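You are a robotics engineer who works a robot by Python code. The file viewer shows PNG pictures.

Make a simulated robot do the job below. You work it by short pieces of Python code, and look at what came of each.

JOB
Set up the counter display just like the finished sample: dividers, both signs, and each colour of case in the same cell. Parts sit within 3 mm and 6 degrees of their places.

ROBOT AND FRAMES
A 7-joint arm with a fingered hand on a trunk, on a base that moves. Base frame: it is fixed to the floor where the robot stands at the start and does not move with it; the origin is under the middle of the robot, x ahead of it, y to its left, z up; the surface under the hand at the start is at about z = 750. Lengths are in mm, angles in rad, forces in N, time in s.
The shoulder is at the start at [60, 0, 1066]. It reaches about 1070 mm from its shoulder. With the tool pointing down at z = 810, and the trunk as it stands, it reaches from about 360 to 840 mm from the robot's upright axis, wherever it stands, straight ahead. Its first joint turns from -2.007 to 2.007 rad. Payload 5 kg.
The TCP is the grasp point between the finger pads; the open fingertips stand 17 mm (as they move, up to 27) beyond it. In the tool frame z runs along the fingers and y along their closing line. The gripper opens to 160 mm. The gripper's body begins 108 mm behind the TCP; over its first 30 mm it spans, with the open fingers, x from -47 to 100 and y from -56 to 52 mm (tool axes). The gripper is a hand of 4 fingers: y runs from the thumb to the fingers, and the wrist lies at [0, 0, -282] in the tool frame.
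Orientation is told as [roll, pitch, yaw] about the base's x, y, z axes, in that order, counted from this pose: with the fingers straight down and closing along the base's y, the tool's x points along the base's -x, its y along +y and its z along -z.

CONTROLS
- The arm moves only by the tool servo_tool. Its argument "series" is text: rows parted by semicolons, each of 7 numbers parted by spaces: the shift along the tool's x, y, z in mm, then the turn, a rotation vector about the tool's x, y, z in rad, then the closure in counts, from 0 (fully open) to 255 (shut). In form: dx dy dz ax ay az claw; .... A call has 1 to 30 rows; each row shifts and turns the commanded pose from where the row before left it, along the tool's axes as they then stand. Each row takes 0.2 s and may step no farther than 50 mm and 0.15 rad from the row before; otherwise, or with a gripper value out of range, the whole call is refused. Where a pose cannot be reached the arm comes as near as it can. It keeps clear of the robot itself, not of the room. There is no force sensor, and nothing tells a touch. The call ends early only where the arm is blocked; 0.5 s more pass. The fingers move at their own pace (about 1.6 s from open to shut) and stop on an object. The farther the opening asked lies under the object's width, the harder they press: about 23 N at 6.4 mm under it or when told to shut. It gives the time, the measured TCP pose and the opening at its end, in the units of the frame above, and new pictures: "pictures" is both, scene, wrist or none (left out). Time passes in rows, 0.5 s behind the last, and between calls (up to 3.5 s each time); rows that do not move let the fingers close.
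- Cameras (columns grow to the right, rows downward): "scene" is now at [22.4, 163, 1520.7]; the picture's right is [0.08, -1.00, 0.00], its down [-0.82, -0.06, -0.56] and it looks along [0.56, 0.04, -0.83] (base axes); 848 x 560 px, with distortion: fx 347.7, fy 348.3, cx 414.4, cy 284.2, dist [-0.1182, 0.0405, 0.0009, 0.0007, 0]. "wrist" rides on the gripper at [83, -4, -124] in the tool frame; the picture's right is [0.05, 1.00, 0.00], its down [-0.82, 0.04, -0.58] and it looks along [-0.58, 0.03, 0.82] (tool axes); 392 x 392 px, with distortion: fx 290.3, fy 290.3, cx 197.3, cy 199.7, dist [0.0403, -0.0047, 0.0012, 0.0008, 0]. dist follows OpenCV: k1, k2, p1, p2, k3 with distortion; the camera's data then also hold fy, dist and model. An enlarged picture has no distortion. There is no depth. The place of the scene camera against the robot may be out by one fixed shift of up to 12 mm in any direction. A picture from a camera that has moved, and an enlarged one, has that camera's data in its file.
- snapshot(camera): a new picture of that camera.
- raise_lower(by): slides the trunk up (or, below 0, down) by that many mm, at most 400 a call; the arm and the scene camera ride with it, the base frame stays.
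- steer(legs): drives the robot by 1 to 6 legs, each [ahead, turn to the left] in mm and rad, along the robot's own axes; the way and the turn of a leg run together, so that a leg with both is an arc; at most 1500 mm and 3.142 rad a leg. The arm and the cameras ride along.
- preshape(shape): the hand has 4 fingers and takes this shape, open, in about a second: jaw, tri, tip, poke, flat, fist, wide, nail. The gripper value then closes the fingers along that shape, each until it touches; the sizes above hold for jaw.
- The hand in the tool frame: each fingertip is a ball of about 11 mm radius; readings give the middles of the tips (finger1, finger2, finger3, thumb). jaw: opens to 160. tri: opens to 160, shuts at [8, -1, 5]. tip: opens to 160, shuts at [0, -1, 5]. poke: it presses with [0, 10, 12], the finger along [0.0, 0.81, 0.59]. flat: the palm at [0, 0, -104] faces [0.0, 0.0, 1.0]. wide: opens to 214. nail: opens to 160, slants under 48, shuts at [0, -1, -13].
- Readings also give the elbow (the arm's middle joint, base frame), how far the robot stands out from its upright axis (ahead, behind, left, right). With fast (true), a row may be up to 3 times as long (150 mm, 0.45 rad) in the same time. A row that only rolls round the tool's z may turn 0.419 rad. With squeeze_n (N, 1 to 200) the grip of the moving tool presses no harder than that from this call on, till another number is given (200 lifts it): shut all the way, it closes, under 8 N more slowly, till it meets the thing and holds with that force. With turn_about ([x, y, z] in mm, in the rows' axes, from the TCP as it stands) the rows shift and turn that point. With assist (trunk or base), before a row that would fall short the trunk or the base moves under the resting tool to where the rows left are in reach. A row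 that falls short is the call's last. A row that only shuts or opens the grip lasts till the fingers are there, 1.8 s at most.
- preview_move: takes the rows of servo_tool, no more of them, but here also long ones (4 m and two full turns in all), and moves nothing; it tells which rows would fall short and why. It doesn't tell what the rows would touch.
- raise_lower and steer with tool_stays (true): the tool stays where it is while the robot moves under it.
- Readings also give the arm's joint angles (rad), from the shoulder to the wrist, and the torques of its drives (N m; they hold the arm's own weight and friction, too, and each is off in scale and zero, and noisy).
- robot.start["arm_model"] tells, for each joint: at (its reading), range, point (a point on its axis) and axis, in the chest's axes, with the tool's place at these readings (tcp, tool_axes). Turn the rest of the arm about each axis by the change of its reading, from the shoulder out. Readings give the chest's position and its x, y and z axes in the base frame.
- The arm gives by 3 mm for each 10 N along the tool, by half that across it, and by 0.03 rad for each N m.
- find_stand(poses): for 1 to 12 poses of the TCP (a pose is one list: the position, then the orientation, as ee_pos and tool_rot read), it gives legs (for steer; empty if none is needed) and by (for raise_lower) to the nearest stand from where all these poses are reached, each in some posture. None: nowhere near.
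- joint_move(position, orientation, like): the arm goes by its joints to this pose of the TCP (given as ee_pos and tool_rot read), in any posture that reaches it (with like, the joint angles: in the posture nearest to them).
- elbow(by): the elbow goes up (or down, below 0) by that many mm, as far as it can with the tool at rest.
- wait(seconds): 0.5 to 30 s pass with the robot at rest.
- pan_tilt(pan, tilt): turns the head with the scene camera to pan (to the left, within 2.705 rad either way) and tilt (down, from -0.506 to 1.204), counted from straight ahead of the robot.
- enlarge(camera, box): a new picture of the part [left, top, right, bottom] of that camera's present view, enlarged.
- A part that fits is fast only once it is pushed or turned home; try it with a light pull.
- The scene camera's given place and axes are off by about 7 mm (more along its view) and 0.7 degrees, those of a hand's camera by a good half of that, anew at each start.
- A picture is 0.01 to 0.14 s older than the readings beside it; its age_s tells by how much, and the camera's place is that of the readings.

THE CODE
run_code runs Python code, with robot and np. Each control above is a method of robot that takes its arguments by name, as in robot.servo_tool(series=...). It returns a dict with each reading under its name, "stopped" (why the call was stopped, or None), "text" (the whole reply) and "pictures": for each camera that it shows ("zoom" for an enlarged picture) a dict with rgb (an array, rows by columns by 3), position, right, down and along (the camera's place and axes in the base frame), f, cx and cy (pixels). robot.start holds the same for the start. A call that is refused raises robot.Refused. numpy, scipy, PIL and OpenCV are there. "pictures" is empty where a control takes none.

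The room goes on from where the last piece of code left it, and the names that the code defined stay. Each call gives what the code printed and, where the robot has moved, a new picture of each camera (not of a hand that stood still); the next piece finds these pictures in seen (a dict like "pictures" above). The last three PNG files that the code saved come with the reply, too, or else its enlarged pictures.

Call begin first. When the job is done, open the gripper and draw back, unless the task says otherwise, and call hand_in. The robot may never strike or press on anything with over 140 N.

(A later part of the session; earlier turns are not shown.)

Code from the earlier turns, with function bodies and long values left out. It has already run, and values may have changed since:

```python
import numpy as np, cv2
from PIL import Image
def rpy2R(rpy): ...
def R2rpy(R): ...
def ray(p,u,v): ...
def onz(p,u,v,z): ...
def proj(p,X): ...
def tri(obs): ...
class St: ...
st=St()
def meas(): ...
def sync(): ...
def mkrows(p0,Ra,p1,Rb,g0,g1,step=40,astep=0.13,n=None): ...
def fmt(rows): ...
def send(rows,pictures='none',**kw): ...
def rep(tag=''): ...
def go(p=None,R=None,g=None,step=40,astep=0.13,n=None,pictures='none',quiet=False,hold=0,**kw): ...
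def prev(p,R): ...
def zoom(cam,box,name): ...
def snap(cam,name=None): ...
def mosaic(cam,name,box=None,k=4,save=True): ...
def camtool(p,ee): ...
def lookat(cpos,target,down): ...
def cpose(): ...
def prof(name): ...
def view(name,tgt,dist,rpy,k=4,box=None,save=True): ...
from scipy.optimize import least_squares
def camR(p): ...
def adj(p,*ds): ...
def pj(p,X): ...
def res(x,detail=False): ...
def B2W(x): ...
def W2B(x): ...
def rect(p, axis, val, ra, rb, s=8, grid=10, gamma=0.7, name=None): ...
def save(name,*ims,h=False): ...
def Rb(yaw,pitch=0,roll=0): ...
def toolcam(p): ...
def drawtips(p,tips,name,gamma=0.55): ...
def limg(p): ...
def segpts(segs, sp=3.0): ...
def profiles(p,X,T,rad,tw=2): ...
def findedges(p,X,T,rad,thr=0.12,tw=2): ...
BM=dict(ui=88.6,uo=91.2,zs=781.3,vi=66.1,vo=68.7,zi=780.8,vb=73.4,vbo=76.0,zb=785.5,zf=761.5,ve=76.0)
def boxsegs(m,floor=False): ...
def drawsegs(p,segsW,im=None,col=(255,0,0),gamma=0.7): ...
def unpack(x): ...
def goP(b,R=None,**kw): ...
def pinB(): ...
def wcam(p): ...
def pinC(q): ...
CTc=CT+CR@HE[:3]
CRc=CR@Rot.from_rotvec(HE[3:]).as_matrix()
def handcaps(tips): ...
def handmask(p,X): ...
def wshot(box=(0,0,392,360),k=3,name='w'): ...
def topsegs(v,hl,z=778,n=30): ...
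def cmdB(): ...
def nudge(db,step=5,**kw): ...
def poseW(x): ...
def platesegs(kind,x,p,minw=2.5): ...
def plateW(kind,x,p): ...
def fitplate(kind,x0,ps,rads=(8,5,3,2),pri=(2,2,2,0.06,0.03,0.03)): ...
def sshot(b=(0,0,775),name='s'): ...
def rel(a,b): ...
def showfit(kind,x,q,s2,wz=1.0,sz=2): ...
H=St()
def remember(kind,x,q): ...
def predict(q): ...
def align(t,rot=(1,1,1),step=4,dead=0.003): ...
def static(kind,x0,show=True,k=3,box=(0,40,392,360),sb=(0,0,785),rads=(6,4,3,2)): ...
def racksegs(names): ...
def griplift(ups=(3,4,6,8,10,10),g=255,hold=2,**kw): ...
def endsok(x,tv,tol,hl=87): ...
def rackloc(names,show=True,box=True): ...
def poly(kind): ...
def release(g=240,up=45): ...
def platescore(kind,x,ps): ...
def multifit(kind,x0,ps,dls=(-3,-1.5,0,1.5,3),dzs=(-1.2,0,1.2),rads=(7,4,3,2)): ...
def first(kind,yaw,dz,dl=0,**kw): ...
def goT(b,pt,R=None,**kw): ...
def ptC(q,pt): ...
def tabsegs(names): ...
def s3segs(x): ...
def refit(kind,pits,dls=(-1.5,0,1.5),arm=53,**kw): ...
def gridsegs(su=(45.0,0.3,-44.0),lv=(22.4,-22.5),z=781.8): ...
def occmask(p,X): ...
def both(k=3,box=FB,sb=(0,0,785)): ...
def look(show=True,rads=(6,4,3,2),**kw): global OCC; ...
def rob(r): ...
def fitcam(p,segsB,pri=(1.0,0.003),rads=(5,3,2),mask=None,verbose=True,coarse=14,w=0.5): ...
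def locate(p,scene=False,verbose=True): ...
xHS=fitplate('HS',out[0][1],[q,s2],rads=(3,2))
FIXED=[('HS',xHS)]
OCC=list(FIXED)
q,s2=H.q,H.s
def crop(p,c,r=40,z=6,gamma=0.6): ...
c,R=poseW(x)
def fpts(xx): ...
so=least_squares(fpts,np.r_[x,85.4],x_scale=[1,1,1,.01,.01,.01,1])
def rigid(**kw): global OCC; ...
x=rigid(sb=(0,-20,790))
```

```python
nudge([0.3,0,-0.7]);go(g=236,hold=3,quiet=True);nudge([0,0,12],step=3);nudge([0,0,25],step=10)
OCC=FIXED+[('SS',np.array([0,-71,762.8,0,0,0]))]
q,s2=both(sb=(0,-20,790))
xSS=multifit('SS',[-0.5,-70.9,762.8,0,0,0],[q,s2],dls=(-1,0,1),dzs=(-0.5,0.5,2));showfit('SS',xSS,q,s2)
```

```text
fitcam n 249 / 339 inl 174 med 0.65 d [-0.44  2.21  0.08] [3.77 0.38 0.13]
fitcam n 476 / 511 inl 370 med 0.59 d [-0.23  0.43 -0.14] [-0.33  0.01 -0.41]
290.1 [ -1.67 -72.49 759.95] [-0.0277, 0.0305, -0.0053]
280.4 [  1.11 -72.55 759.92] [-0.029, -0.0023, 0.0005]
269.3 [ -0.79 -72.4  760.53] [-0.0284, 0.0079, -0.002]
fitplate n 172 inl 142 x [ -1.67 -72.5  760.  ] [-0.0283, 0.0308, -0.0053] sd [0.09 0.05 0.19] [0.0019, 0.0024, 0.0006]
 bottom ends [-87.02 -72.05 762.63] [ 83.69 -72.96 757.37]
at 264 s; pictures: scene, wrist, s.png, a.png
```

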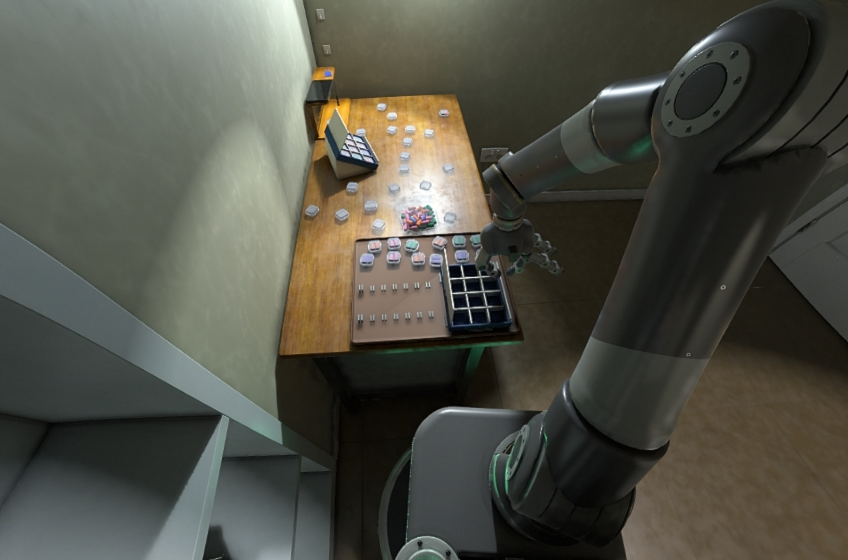

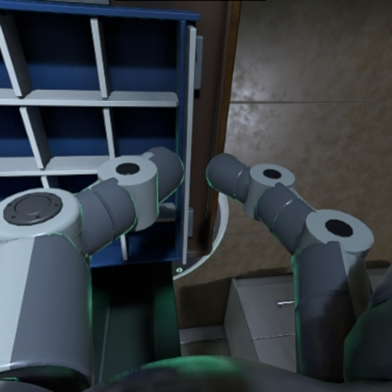

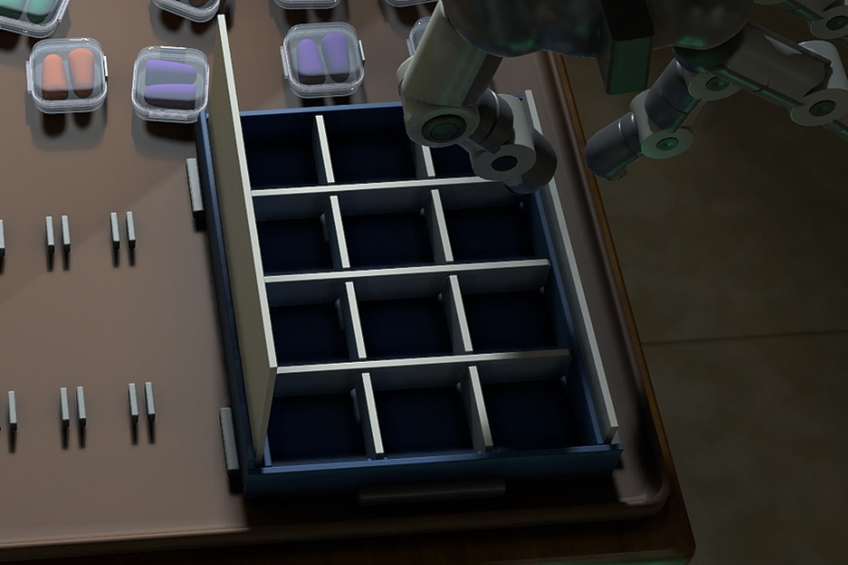

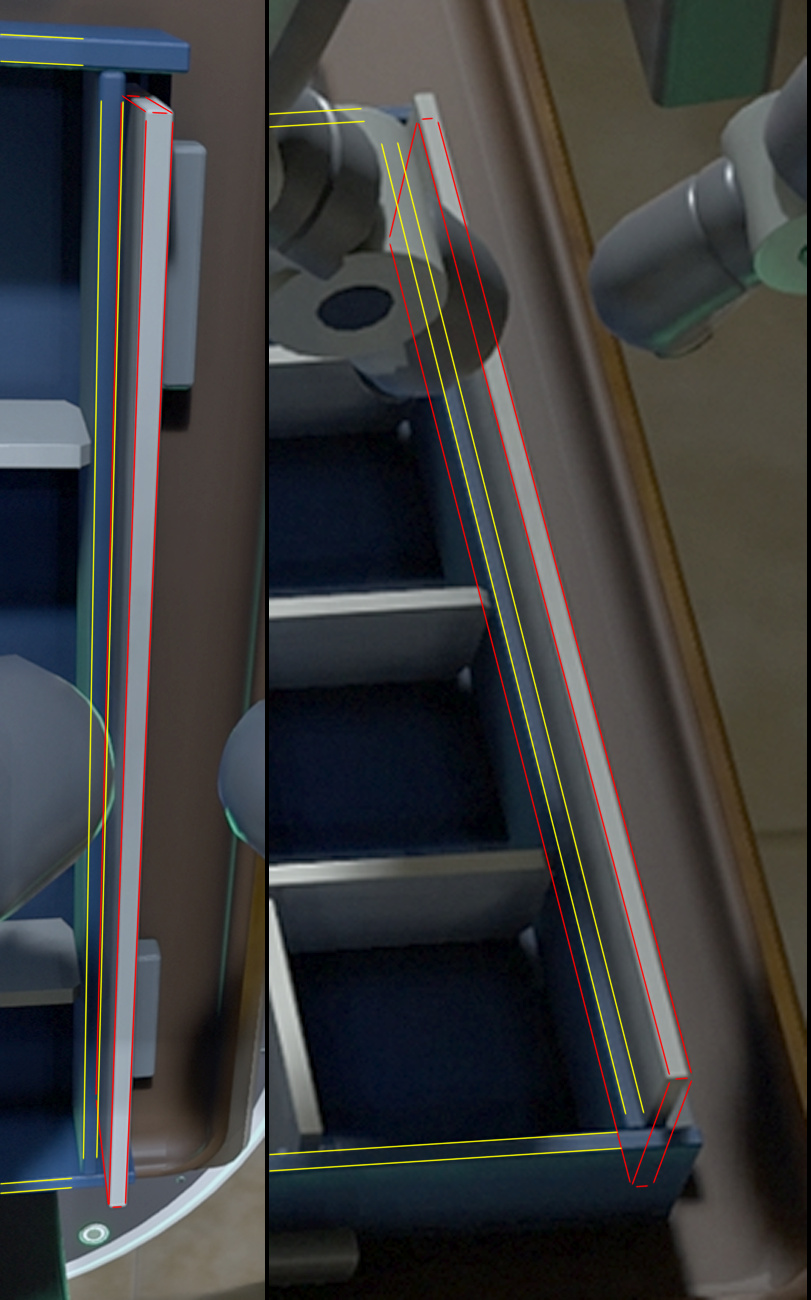

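```python
xn=np.array([0,-71,762.8,0,0,0]);c,R=poseW(xn)
save('a',crop(q,pj(q,c+R@[85.4,0,29.6])[0],20,9),crop(q,pj(q,c+R@[-85.4,0,29.6])[0],20,9),crop(s2,pj(s2,c+R@[85.4,0,29.6])[0],20,9),crop(s2,pj(s2,c+R@[-85.4,0,29.6])[0],20,9),h=True)
qS,sS=q,s2
FIXED=[('HS',xHS),('SS',xn)];OCC=list(FIXED)
nudge([0,0,90],step=25)
goP([100,60,930],g=100,step=30)
Rv=Rb(-np.pi,0.35,0);a=Rv@CRc[:,2];go(B2W([140,110,770])-a*330-Rv@CTc,Rv,g=0)
c1=wshot((0,60,392,300),k=4,name='c1');c1=fitcam(c1,boxsegs(BM)+gridsegs(),mask=occmask)
rect(c1,2,775,(60,230),(-100,310),s=3.6,name='b')
```

```text
t 266.9 pos [588.3 137.9 930.6] rpy [0.154, 0.001, -3.016] open 96.1 err [ 2.01  5.55 -4.  ] aerr [-4. -2. -4.]
 t 268.0 pos [678.5 207.3 935.9] rpy [-0.003, 0.352, -3.014] open 159.0 err [ 1.19  4.9  -3.7 ] aerr [ 3. -2. -1.]
fitcam n 183 / 503 inl 130 med 0.82 d [ 0.1  -0.13 -0.49] [-1.5   0.94 -1.32]
at 268 s; pictures: scene, wrist, a.png, b.png
```

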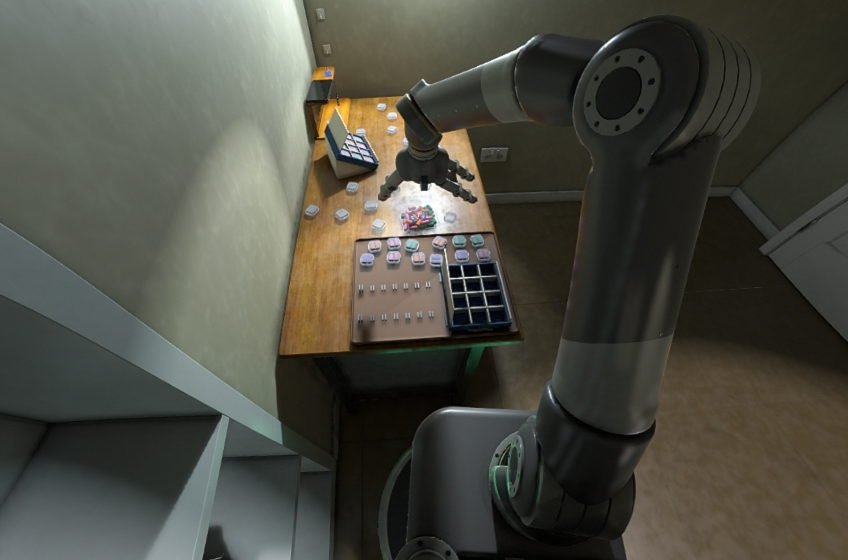

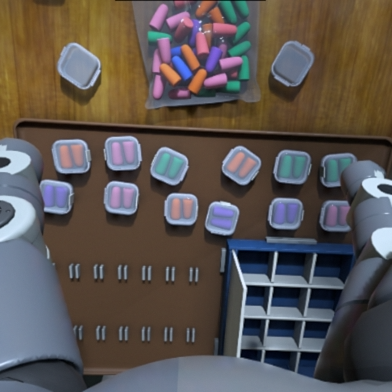

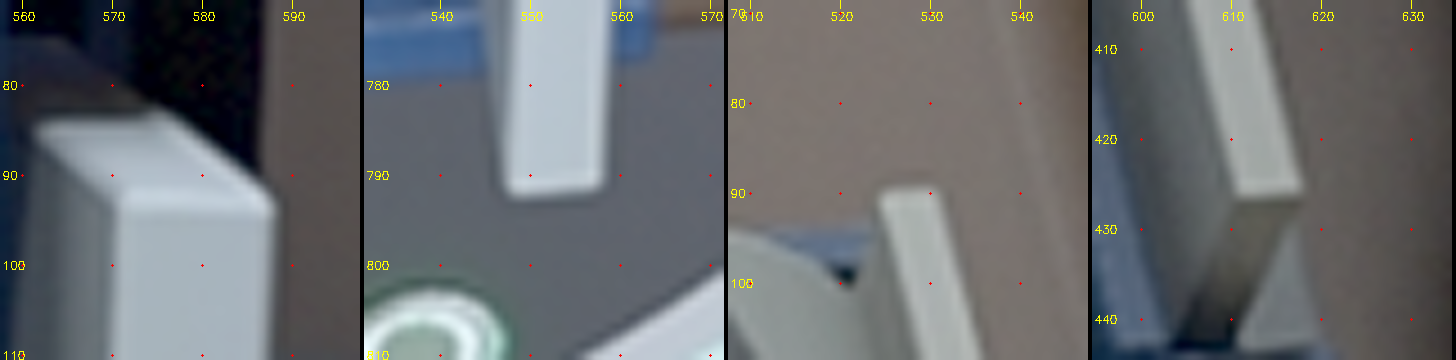

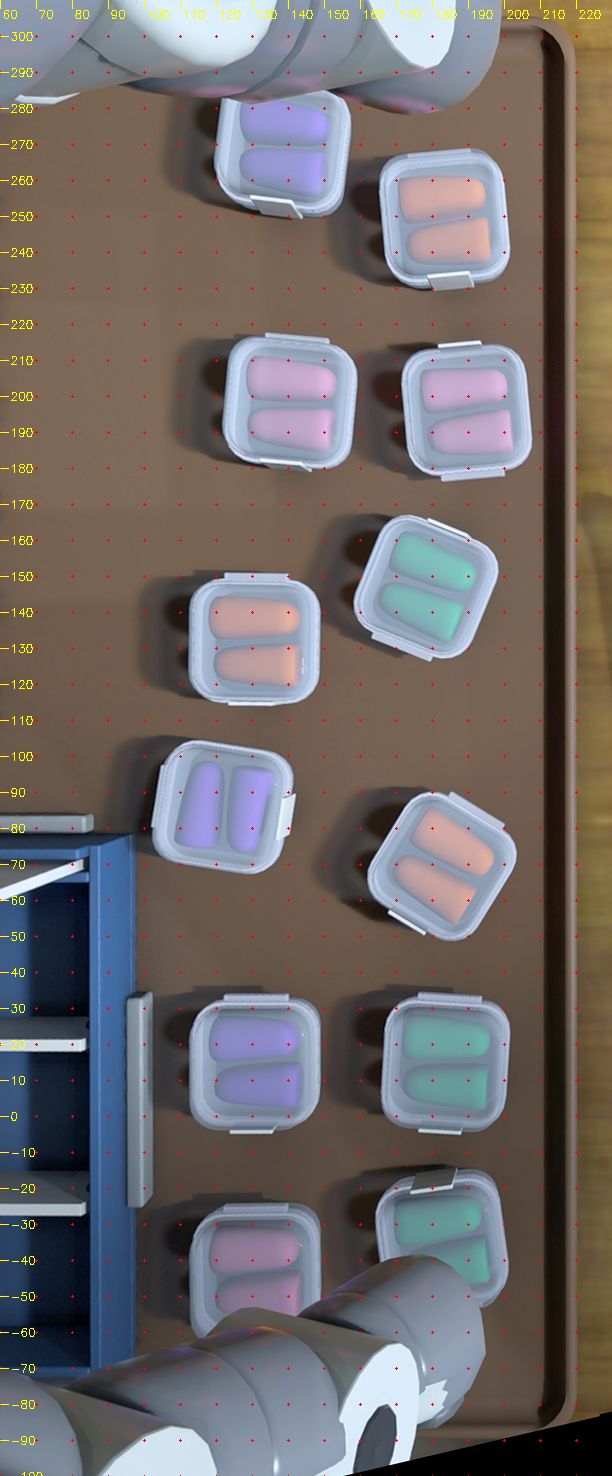

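```python
for a,b in (((579.2,92.3),(527.6,89.4)),((552.8,792),(614,426))):
    X,e=tri([(qS,*a),(sS,*b)]);print(W2B(X),e)
go(st.p+[-60,0,30])
go(B2W([60,190,950]),Rb(-np.pi/2,0,0),step=30)
go(B2W([20,210,930]),Rb(0,0,0),step=30)
Rv=Rb(0,-0.55,0);a=Rv@CRc[:,2];pv=B2W([139,225,767])-a*260-Rv@CTc;print(W2B(pv),a);print(prev(pv,Rv))
```

```text
[ 85.35 -71.   792.43] [0.25, 0.25]
[-85.79 -70.98 792.31] [0.39, 0.39]
 t 268.8 pos [617.5 204.3 967.1] rpy [-0.005, 0.357, -3.016] open 159.0 err [ 0.19  1.9  -2.5 ] aerr [ 6. -6. -2.]
 t 271.7 pos [530.8 258.5 946.5] rpy [0.003, 0.001, -1.44] open 159.0 err [ 0.83  3.41 -3.5 ] aerr [ 1. -3.  1.]
 t 274.6 pos [488.3 272.8 927.1] rpy [0.002, -0.009, 0.126] open 159.0 err [ 0.58  3.05 -2.9 ] aerr [ 3. -9. -3.]
[ 33.7  218.64 798.67] [ 0.91  0.15 -0.39]
every row is in reach
fingertips at the last pose, as now bent (base frame): [[453.0, 403.0, 793.0], [494.0, 374.0, 791.0], [504.0, 408.0, 825.0], [516.0, 191.0, 792.0]]
at 275 s; pictures: scene, wrist
```

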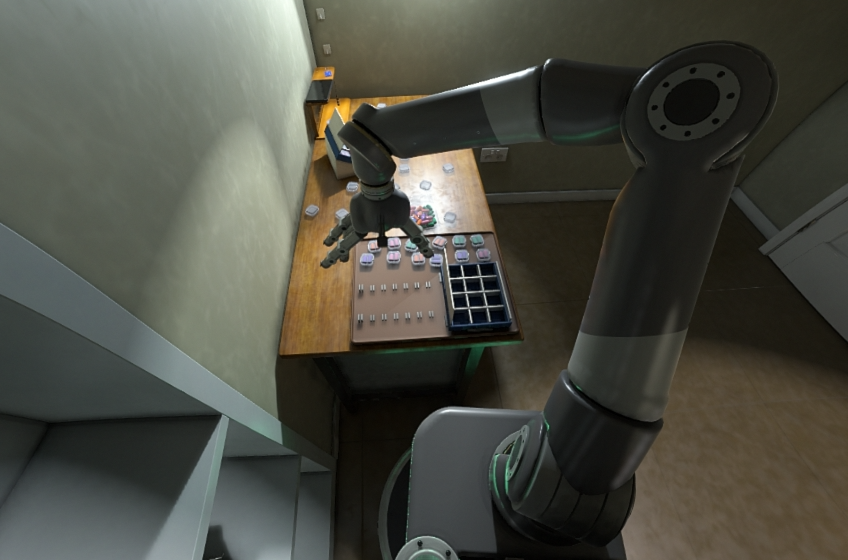

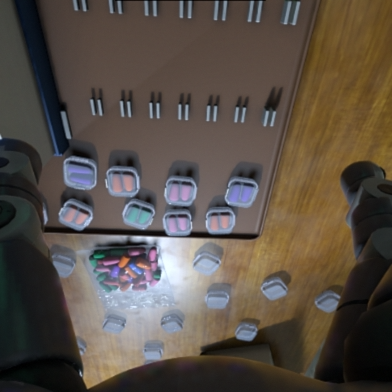

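```python
go(pv+[0,0,100],Rv,step=25);go(pv+[0,0,6],Rv,step=15)
c2=wshot((110,140,290,260),k=6,name='c2');Image.fromarray(c2['rgb']).rotate(180).save('a.png')
save('b',rect(c2,0,121.5,(170,230),(750,790),s=16,grid=5),rect(c2,0,139.5,(170,230),(750,790),s=16,grid=5))
```

```text
t 276.0 pos [501.7 282.7 897. ] rpy [0.006, -0.553, 0.123] open 159.0 err [ 1.51  2.61 -1.67] aerr [ 5. -2. -3.]
 t 277.9 pos [502.1 282.5 803.5] rpy [0.004, -0.554, 0.124] open 159.0 err [ 1.91  2.41 -1.17] aerr [ 4. -4. -3.]
at 278 s; pictures: scene, wrist, a.png, b.png
```

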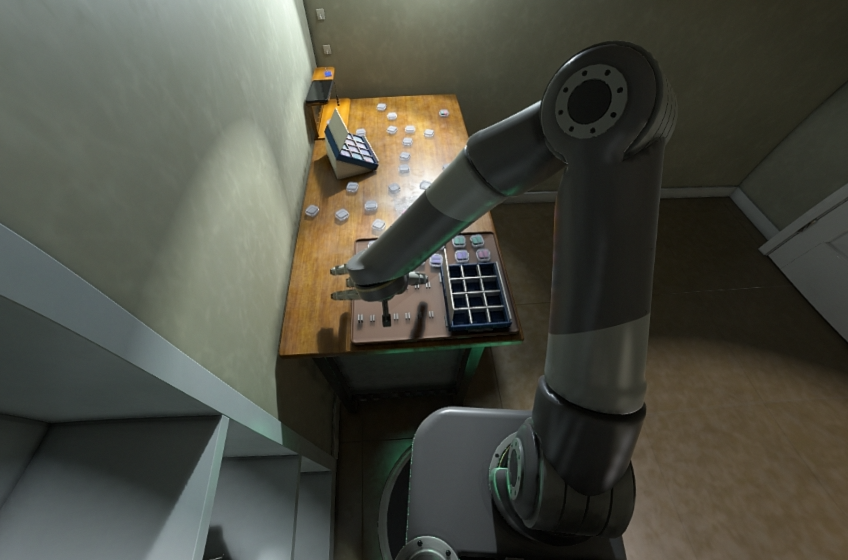

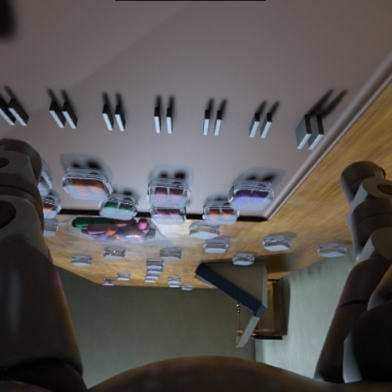

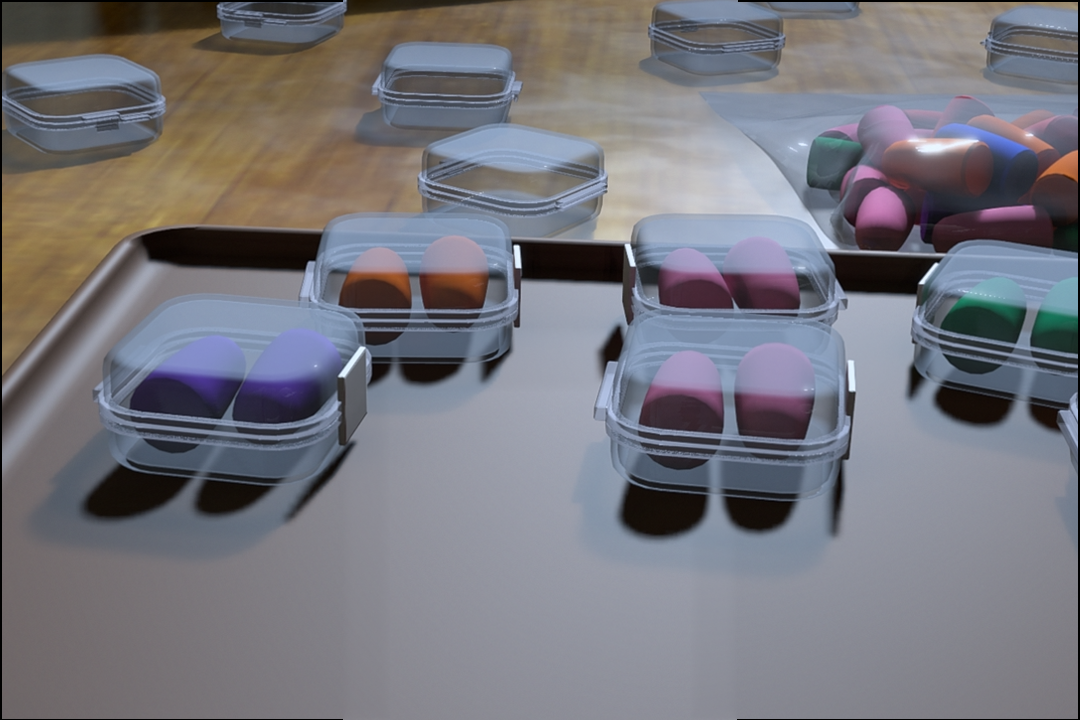

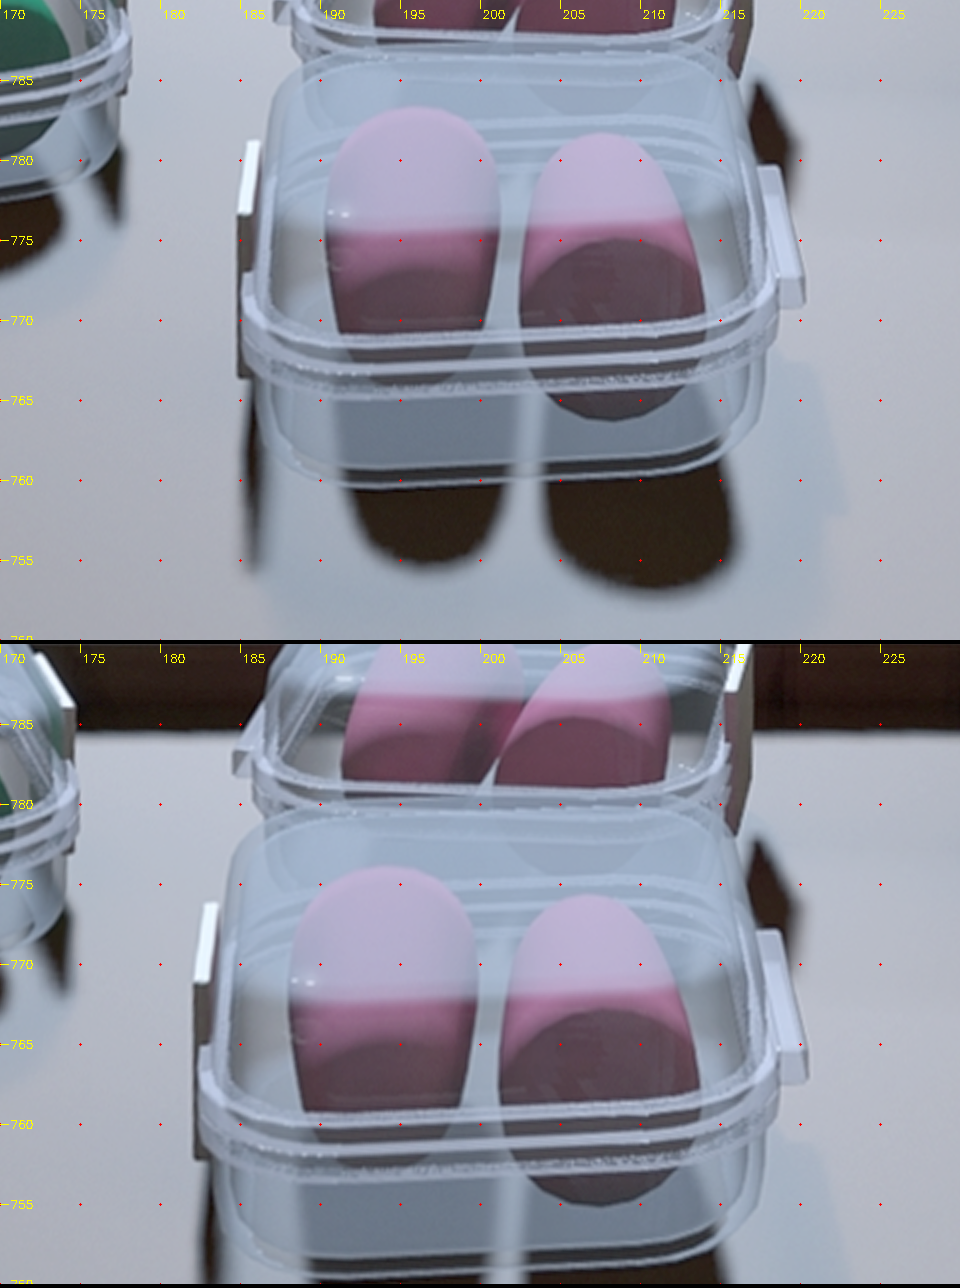

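```python
go(st.p+[0,0,130],step=25)
def rrect(h,r,z,n=5):
    o=[]
    for k,(sx,sy) in enumerate(((1,1),(-1,1),(-1,-1),(1,-1))):
        for a in np.linspace(0,np.pi/2,n): o.append([sx*(h-r)+r*np.cos(a+k*np.pi/2),sy*(h-r)+r*np.sin(a+k*np.pi/2),z])
    return o
CM=dict(hr=17.4,rr=8.5,hb=16.5,top=16.2,hy=19.3,ly=18.2)
def boxpts(x,y,z): return [[a,b,c] for a in x for b in y for c in z]
def caseparts(m=None):
    m=m or CM
    body=rrect(m['hr'],m['rr'],6.6)+rrect(m['hr'],m['rr'],9.6)+rrect(m['hb'],m['rr']-0.9,m['top']-1.3)+rrect(m['hb']-1.1,m['rr']-2,m['top'])+rrect(m['hb'],m['rr']-0.9,1.3)+rrect(m['hb']-1.1,m['rr']-2,0)
    return [np.array(body),np.array(boxpts((-8.7,8.7),(17,m['hy']),(7.1,9.1))),np.array(boxpts((-6,6),(-m['ly'],-17),(4,14)))]
def casesamples(p,x,sp=1.0):
    c,R=poseW(x);parts=caseparts();uvs=[pj(p,P_@R.T+c).astype(np.float32) for P_ in parts];hs=[cv2.convexHull(u,returnPoints=False)[:,0] for u in uvs];out=[]
    for k,(P_,u,h) in enumerate(zip(parts,uvs,hs)):
        for i,j in zip(h,np.roll(h,-1)):
            Lp=np.linalg.norm(u[i]-u[j])/p['f']*np.linalg.norm(c-p['position']);n=int(round(Lp/sp))
            for t in (np.arange(n)+0.5)/max(n,1):
                w=u[i]+(u[j]-u[i])*t
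                if all(cv2.pointPolygonTest(uvs[m][hs[m]],(float(w[0]),float(w[1])),True)<-1.5 for m in range(3) if m!=k): out.append((k,i,j,t))
    return out
def samp3(out,m=None):
    parts=caseparts(m);A=np.array([parts[k][i] for k,i,j,t in out]);B_=np.array([parts[k][j] for k,i,j,t in out]);t=np.array([o[3] for o in out])[:,None]
    return A+(B_-A)*t,(B_-A)/np.linalg.norm(B_-A,axis=1)[:,None]
def caseedges(p,x,radmm,mask=True):
    c,R=poseW(x);out=casesamples(p,x);X,T=samp3(out);Xw=X@R.T+c
    rad=max(2,radmm*p['f']/np.linalg.norm(c-p['position']))
    uv,n,s,G,ok,pr=profiles(p,Xw,T@R.T,rad,2)
    inw=np.sign(((pj(p,c+R@[0,0,8])-uv)*n).sum(1))
    br=pr[...,1]+pr[...,2];D=(br[:,2:]-br[:,:-2])*inw[:,None]/1.4    # brighter inside
    if getattr(H,'abs',False): D=np.maximum(D,0.6*G)
    pk=(D[:,1:-1]>=D[:,:-2])&(D[:,1:-1]>D[:,2:]);sc=D[:,1:-1]*pk*np.exp(-0.5*(s[1:-1]/(rad*0.9))**2)
    j=sc.argmax(1)+1;i=np.arange(len(X));a,b,c_=D[i,j-1],D[i,j],D[i,j+1];off=s[j]+0.5*np.clip(0.5*(a-c_)/(a-2*b+c_-1e-9),-1,1)
    ok&=(sc.max(1)>0)&(b>0.15)
    if mask: ok&=occmask(p,Xw)
    return out,X,(uv+n*off[:,None],n,ok,b)
def fitcase(x0,ps,pri=(5,5,0.05,0.002,0.002,0.3),rads=(3,2,1.2,0.7,0.5),verbose=True):
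    x=np.array(x0,float);x0=x.copy();pri=np.array(pri,float)
    for rad in rads:
        D=[(p,)+caseedges(p,x,rad)[1:] for p in ps];c,R=poseW(x);scl=[np.linalg.norm(c-p['position'])/p['f'] for p in ps]
        def rf(x):
            c,R=poseW(x);return np.concatenate([(((pj(p,X@R.T+c)-e[0])*e[1]).sum(1))[e[2]]*k for (p,X,e),k in zip(D,scl)])
        so=least_squares(lambda x:np.r_[0.6*rob(rf(x)/max(0.2,rad/3)),(x-x0)/pri],x,x_scale=[1,1,1,.05,.05,.05]);x=so.x
    r=rf(x);H.inl=(np.abs(r)<0.25).sum()
    if verbose: print('case n',len(r),'inl',H.inl,x[:3],'deg',np.degrees(x[3:]).round(1))
    return x
def drawcase(p,x,r=33,size=420,gamma=0.7):
    c,R=poseW(x);cc=pj(p,c+R@[0,0,8])[0];rp=r*p['f']/np.linalg.norm(c-p['position']);z=size/(2*rp)
    M=np.array([[z,0,size/2-z*cc[0]],[0,z,size/2-z*cc[1]]]);im=cv2.warpAffine((255*(p['rgb']/255.)**gamma).astype(np.uint8),M,(size,size),flags=cv2.INTER_CUBIC)
    X,T=samp3(casesamples(p,x))
    for u in pj(p,X@R.T+c): cv2.circle(im,tuple(((M@np.r_[u,1])*16).astype(int)),14,(255,0,0),-1,cv2.LINE_AA,4)
    return im
def grid(name,ims,nc=4):
    ims=list(ims)+[np.zeros_like(ims[0])]*(-len(ims)%nc);Image.fromarray(np.vstack([np.hstack(ims[i:i+nc]) for i in range(0,len(ims),nc)])).save(name+'.png')
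CS=dict(A=(138,270,-6),B=(183,249,5),C=(140,198.5,-3),D=(189,196,182),E=(178,147,160),F=(130,132,0),G=(121,86,82),H=(182.5,69.5,-33),I=(130.5,14.5,0),J=(183,14.5,0),K=(130.5,-43,0),L=(182,-35,186))
COL=dict(A='purple',B='orange',C='pink',D='pink',E='green',F='orange',G='purple',H='orange',I='purple',J='green',K='pink',L='green')
c1['_M']=np.zeros_like(c1['_M']);XC={}
for n,(u,v,a) in CS.items(): XC[n]=fitcase([u,v,759,0,0,np.radians(a)],[c1])
grid('a',[drawcase(c1,XC[n],size=360) for n in CS])
```

```text
t 279.6 pos [504.2 282.6 931.2] rpy [0.005, -0.554, 0.127] open 159.0 err [ 4.01  2.51 -3.47] aerr [ 5. -3.  0.]
case n 104 inl 91 [136.47 273.08 759.01] deg [ 0.  -0.  -7.1]
case n 124 inl 69 [182.46 252.27 759.01] deg [0.  0.  5.6]
case n 133 inl 105 [138.55 199.83 759.01] deg [ 0. -0. -5.]
case n 135 inl 95 [188.86 197.74 759.  ] deg [  0.  -0. 185.]
case n 128 inl 89 [177.17 147.54 759.01] deg [ -0.   0. 158.]
case n 128 inl 103 [128.49 132.23 759.  ] deg [-0.  -0.  -0.8]
case n 128 inl 102 [119.5   85.17 759.  ] deg [ 0.   0.  80.6]
case n 128 inl 94 [181.87  68.25 759.  ] deg [  0.    0.  -31.2]
case n 134 inl 100 [128.62  12.2  759.  ] deg [ 0. -0.  0.]
case n 137 inl 87 [182.75  12.18 759.  ] deg [ 0.  -0.  -3.9]
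case n 65 inl 47 [128.65 -44.45 759.  ] deg [-0.  -0.   0.9]
case n 110 inl 76 [181.74 -38.66 759.01] deg [  0.    0.  188.4]
at 280 s; pictures: scene, wrist, a.png
```

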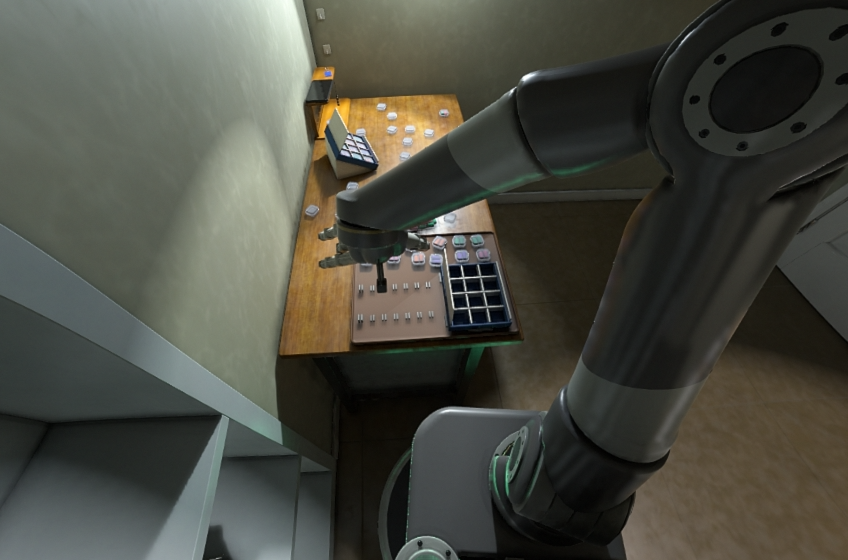

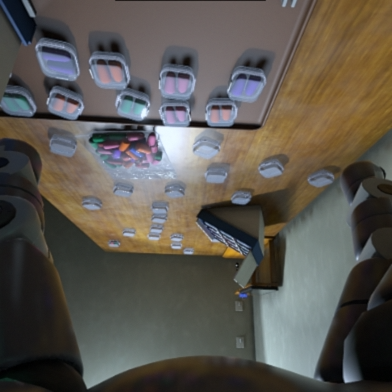

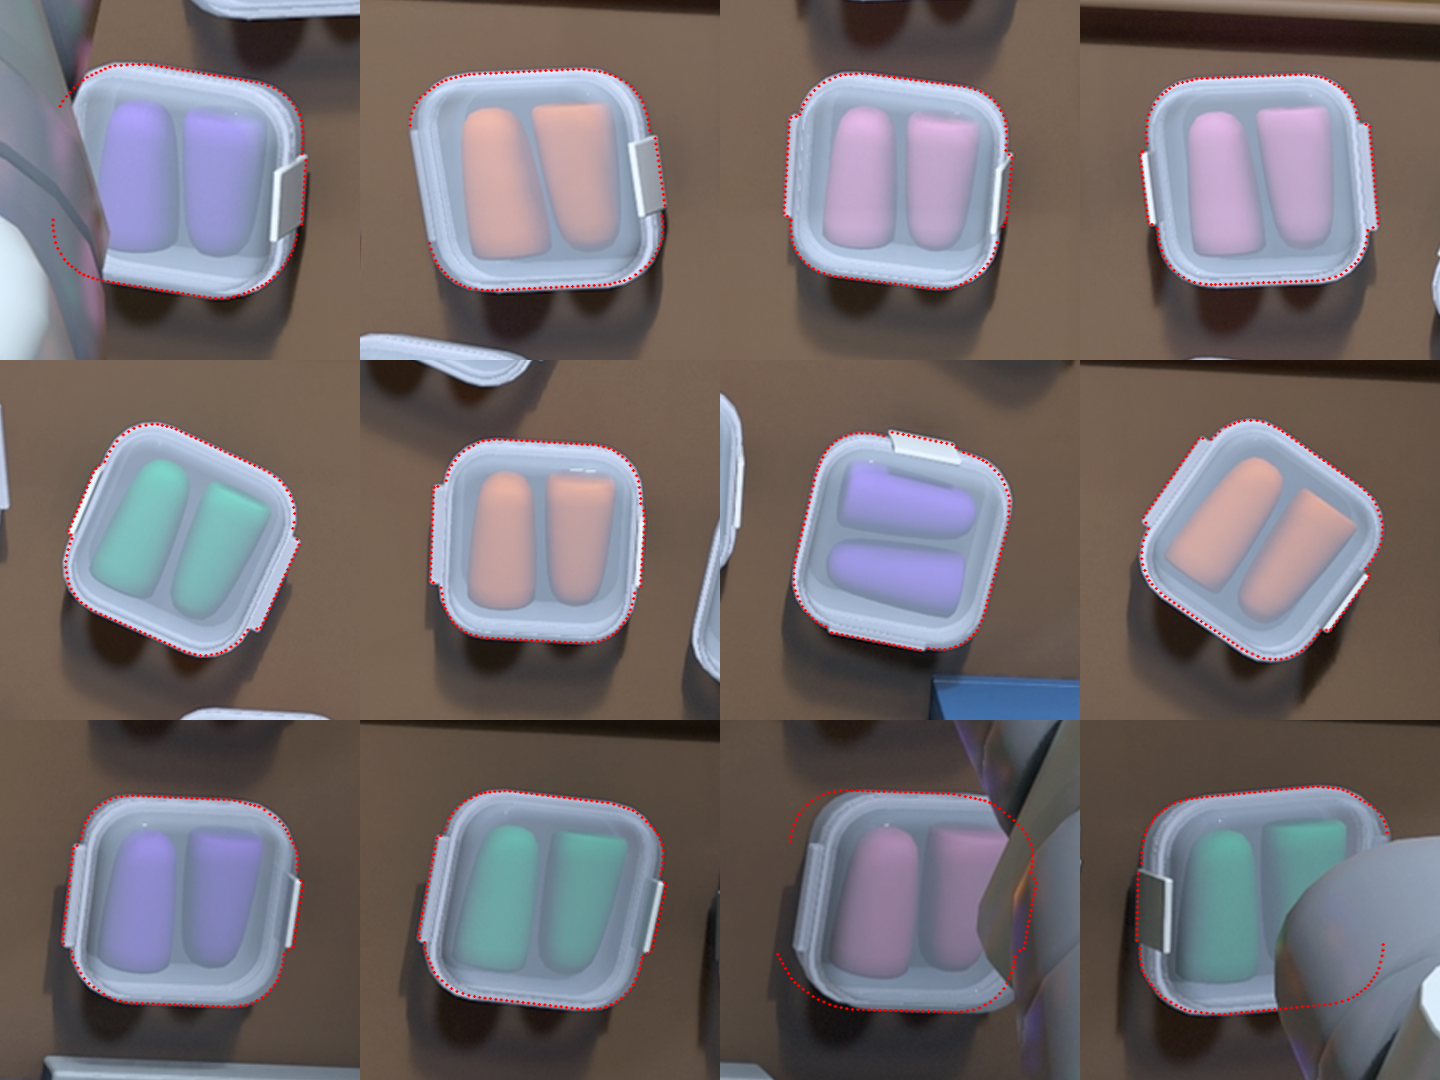

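```python
CM.update(hr=17.55,hb=16.7)
XC['K']=np.array([129.5,-44.5,759,0,0,0]);XC['L']=np.array([181.7,-37.5,759,0,0,np.radians(187)])
def pinA():
    w=wcam(snap('wrist'));return (pinB()+pinC(w)[0])/2
def seecase(x0,name=None,k=4,r=60,**kw):
    w=snap('wrist');u,v=proj(wcam(w),B2W(np.array(x0[:3])+[0,0,8]))[0]
    bx=[int(np.clip(u-r,0,392-2*r)),int(np.clip(v-r,0,392-2*r))];p=wshot((bx[0],bx[1],bx[0]+2*r,bx[1]+2*r),k)
    x=fitcase(x0,[p],**kw);H.cp=p
    if name: save(name,drawcase(p,x,r=38,size=500))
    return x
RC=Rb(-np.pi/2,0,0.03)
go(B2W([90,200,930]),Rb(-0.4,0,0),g=245,step=25)
xc=XC['C']
goP([xc[0],xc[1],880],RC,step=25)
goP([xc[0],xc[1],800],step=15);cur=pinA();print(cur,st.r['fingertips'],st.r['joint angles'])
nudge(np.array([xc[0],xc[1],786.8])-cur,step=3);cur=pinA();print(cur,cmdB())
nudge([-20,0,0],step=3);print(pinA(),cmdB())
s=sshot((130,200,780));w=wshot((100,60,300,260),k=3);save('a',w['rgb'])
```

```text
t 281.3 pos [558.7 271.1 927.2] rpy [0.002, 0.004, -0.271] open 62.8 err [ 0.28  2.22 -2.8 ] aerr [ 3.  3. -1.]
 t 283.9 pos [605.9 275.4 884.4] rpy [0.029, 0.006, -1.443] open 5.6 err [-0.23  0.48 -0.29] aerr [ 6.  2. -2.]
 t 285.6 pos [607.8 277.9 801.6] rpy [0.03, 0.005, -1.441] open 5.6 err [ 1.67  2.98 -3.09] aerr [5. 1. 0.]
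[140.4  203.04 797.29] [[30.9, 123.4, -14.6], [-0.5, 12.4, 5.3], [-29.7, 119.9, -9.7], [1.2, -16.2, 4.4]] [0.068, 0.92, 0.801, 1.578, -1.086, 1.121, 0.557]
[138.05 200.38 788.72] [136.69 196.63 789.51]
[119.18 199.14 788.39] [116.69 196.63 789.51]
at 290 s; pictures: scene, wrist, s.png, a.png
```

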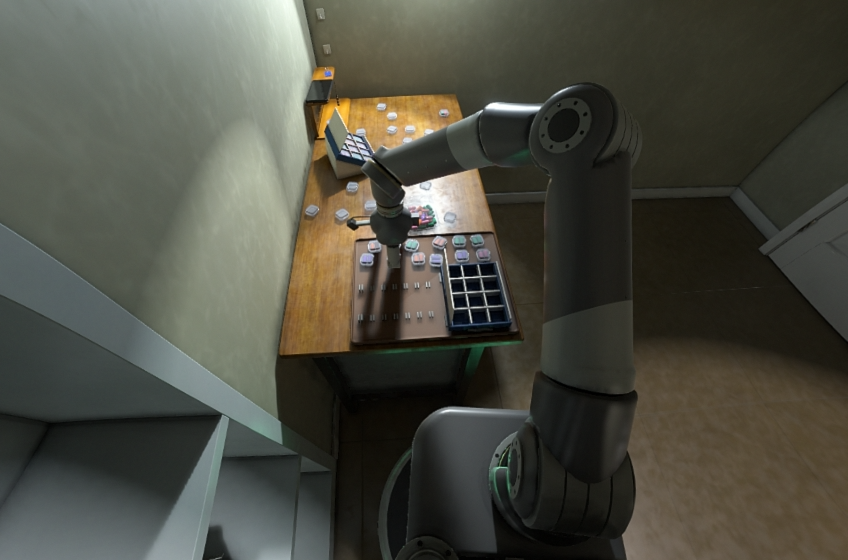

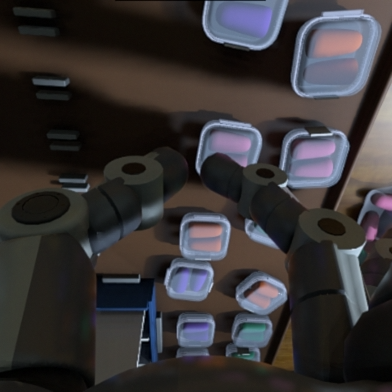

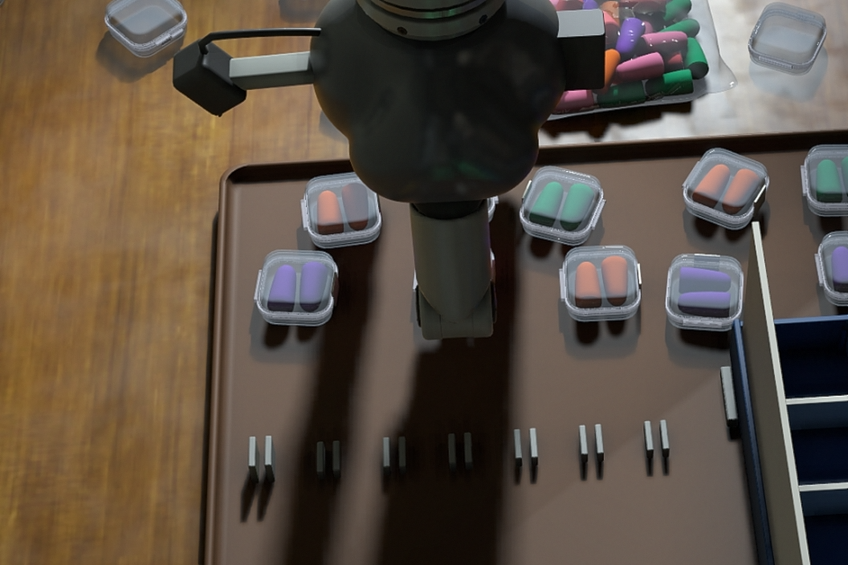

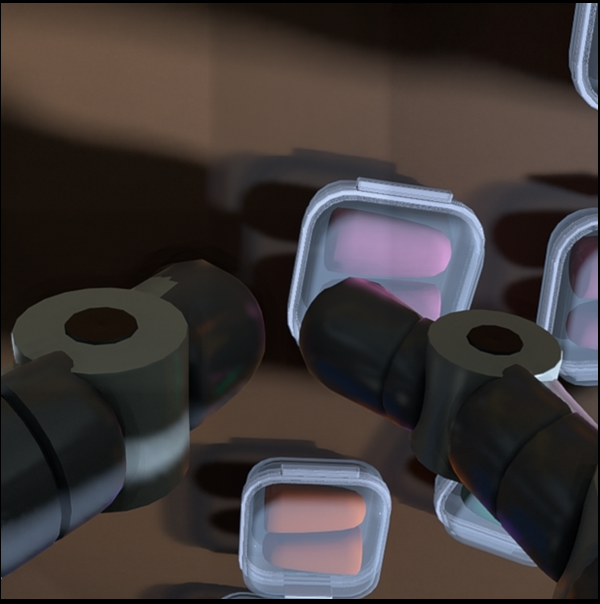

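```python
nudge([0,0,4]);nudge([20,0,0],step=5);nudge([0,0,-4])
for i in range(4):
    cur=pinA();print(cur,cmdB(),st.r['fingertips'][1],st.r['fingertips'][3],st.r['joint torques'][1],st.r['joint torques'][3])
    nudge([0,0,-1.3])
cur=pinA();print(cur,cmdB(),st.r['fingertips'][1],st.r['fingertips'][3],st.r['joint torques'][1],st.r['joint torques'][3])
```

```text
[138.71 198.71 789.12] [136.69 196.63 789.51] [0.9, 14.5, 6.1] [1.2, -16.2, 4.4] -23.57 -5.74
[138.83 198.69 788.93] [136.69 196.63 788.21] [0.9, 14.5, 6.1] [1.2, -16.2, 4.4] -23.02 -6.69
[139.14 198.76 788.61] [136.69 196.63 786.91] [-1.0, 12.4, 6.3] [1.2, -16.2, 4.4] -22.24 -4.44
[140.09 198.49 787.21] [136.69 196.63 785.61] [-1.0, 12.4, 6.3] [1.2, -16.2, 4.4] -20.69 -4.02
[140.   198.5  786.86] [136.69 196.63 784.31] [-1.0, 12.4, 6.3] [1.2, -16.2, 4.4] -19.07 -3.77
at 294 s; pictures: scene, wrist
```

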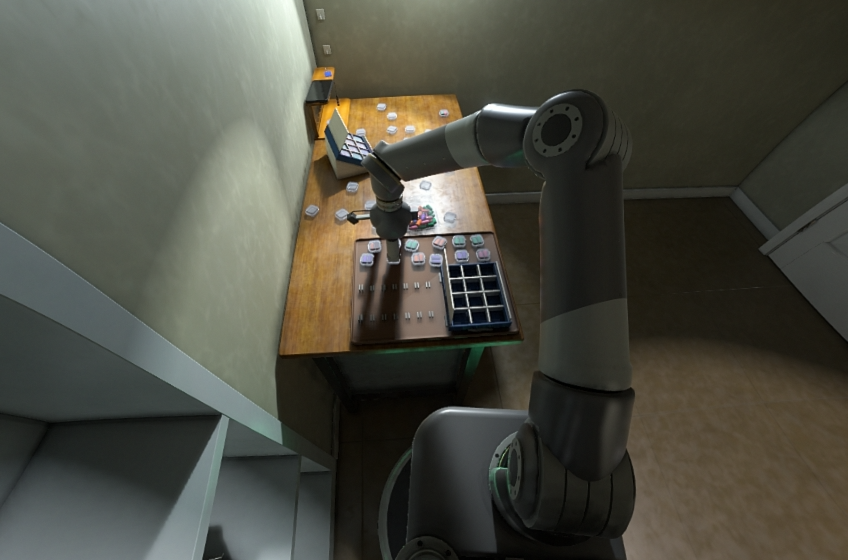

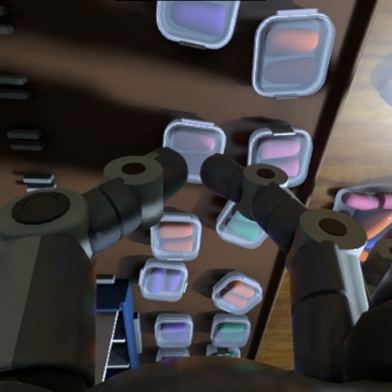

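```python
nudge([-15,0,0.7],step=3);print(pinA(),cmdB(),st.r['joint torques'][1])
w=wshot((100,60,300,260),k=3);save('a',w['rgb'])
```

```text
[125.4  199.66 788.01] [121.69 196.63 785.01] -18.99
at 296 s; pictures: scene, wrist, a.png
```

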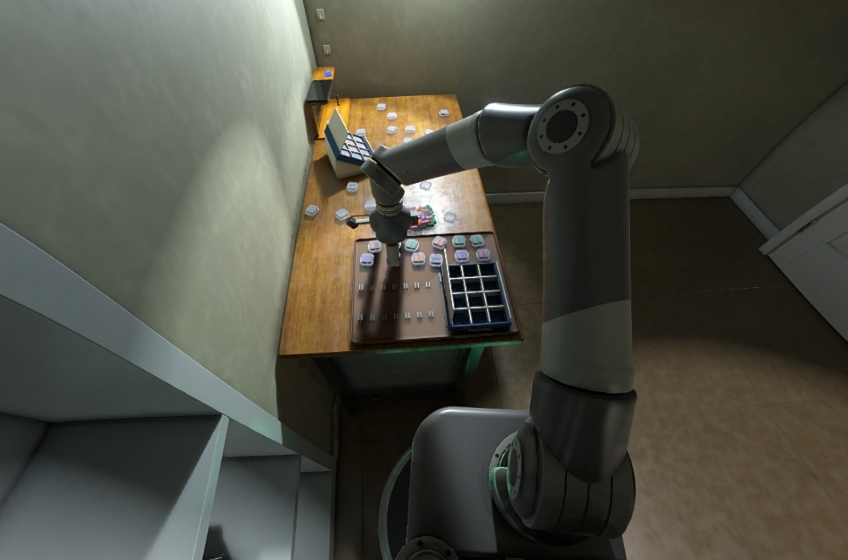

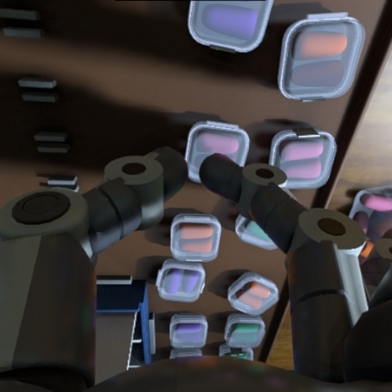

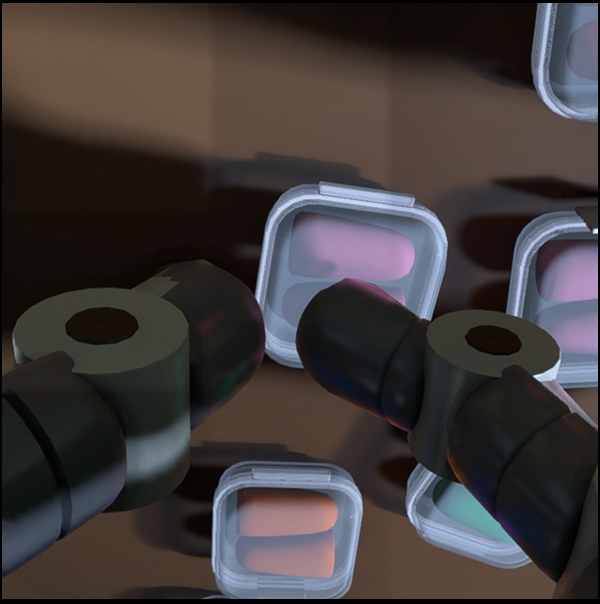

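```python
import inspect
nudge([0,0,40],10)
print(pinB(), cmdB())
```

```text
[123.85 199.54 823.41] [121.69 196.63 825.01]
at 297 s; pictures: scene, wrist
```

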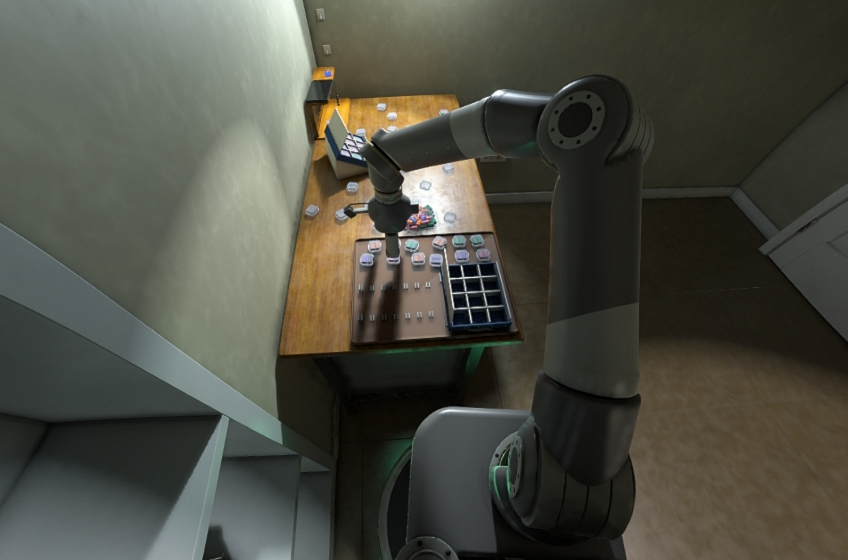

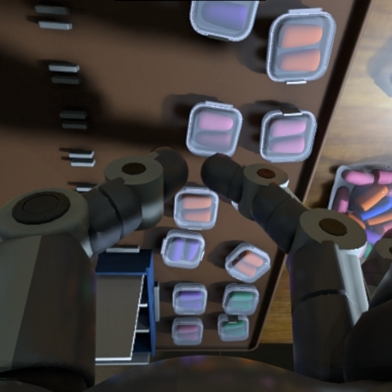

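```python
print(CM)
go(g=172,hold=3);print(st.r['fingertips']);print({k:v for k,v in st.r.items() if k not in('text','pictures')})
xC=seecase(XC['C'],'c1');xD=seecase(XC['D'],'c2')
print(XC)
```

```text
{'hr': 17.55, 'rr': 8.5, 'hb': 16.7, 'top': 16.2, 'hy': 19.3, 'ly': 18.2}
 t 298.3 pos [591.7 272.6 827.7] rpy [0.03, 0.006, -1.44] open 51.2 err [ 1.86  3.03 -2.  ] aerr [6. 1. 1.]
[[30.9, 123.4, -14.6], [0.0, 36.3, 6.1], [-29.7, 119.9, -9.7], [-0.5, -37.7, 3.3]]
{'stopped': None, 't': 298.3, 'ee_pos': [591.7, 272.6, 827.7], 'tool_rot': [0.03, 0.006, -1.44], 'opening': 51.2, 'shape': 'tip', 'fingertips': [[30.9, 123.4, -14.6], [0.0, 36.3, 6.1], [-29.7, 119.9, -9.7], [-0.5, -37.7, 3.3]], 'joint angles': [0.106, 0.857, 0.841, 1.637, -1.07, 1.134, 0.559], 'joint torques': [0.93, -23.74, 8.25, -7.53, -0.01, -0.07, 0.24], 'elbow': [372.9, -4.3, 1299.9], "joints allow a turn about the tool's z of": [4.363, -3.665], 'trunk travel left (down, up)': [-675.0, 315.0], 'robot x, y, heading': [0.4, -1.9, -0.001], 'stands out': [730.0, 302.0, 377.0, 345.0], 'chest position': [-1.1, -0.1, 1066.9], 'chest axes': [[1.0, 0.0, -0.0001], [0.0, 1.0, -0.0001], [0.0001, 0.0001, 1.0]], 'head pan, tilt': [0.077, 0.974]}
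case n 123 inl 108 [138.   198.87 759.01] deg [-0. -0. -6.]
case n 102 inl 95 [190.01 196.83 759.01] deg [  0.    0.  185.1]
{'A': array([136.47, 273.08, 759.01,   0.  ,  -0.  ,  -0.12]), 'B': array([182.46, 252.27, 759.01,   0.  ,   0.  ,   0.1 ]), 'C': array([138.55, 199.83, 759.01,   0.  ,  -0.  ,  -0.09]), 'D': array([188.86, 197.74, 759.  ,   0.  ,  -0.  ,   3.23]), 'E': array([177.17, 147.54, 759.01,  -0.  ,   0.  ,   2.76]), 'F': array([128.49, 132.23, 759.  ,  -0.  ,  -0.  ,  -0.01]), 'G': array([119.5 ,  85.17, 759.  ,   0.  ,   0.  ,   1.41]), 'H': array([181.87,  68.25, 759.  ,   0.  ,   0.  ,  -0.54]), 'I': array([128.62,  12.2 , 759.  ,   0.  ,  -0.  ,   0.  ]), 'J': array([182.75,  12.18, 759.  ,   0.  ,  -0.  ,  -0.07]), 'K': array([129.5, -44.5, 759. ,   0. ,   0. ,   0. ]), 'L': array([181.7 , -37.5 , 759.  ,   0.  ,   0.  ,   3.26])}
at 298 s; pictures: scene, wrist, c1.png, c2.png
```

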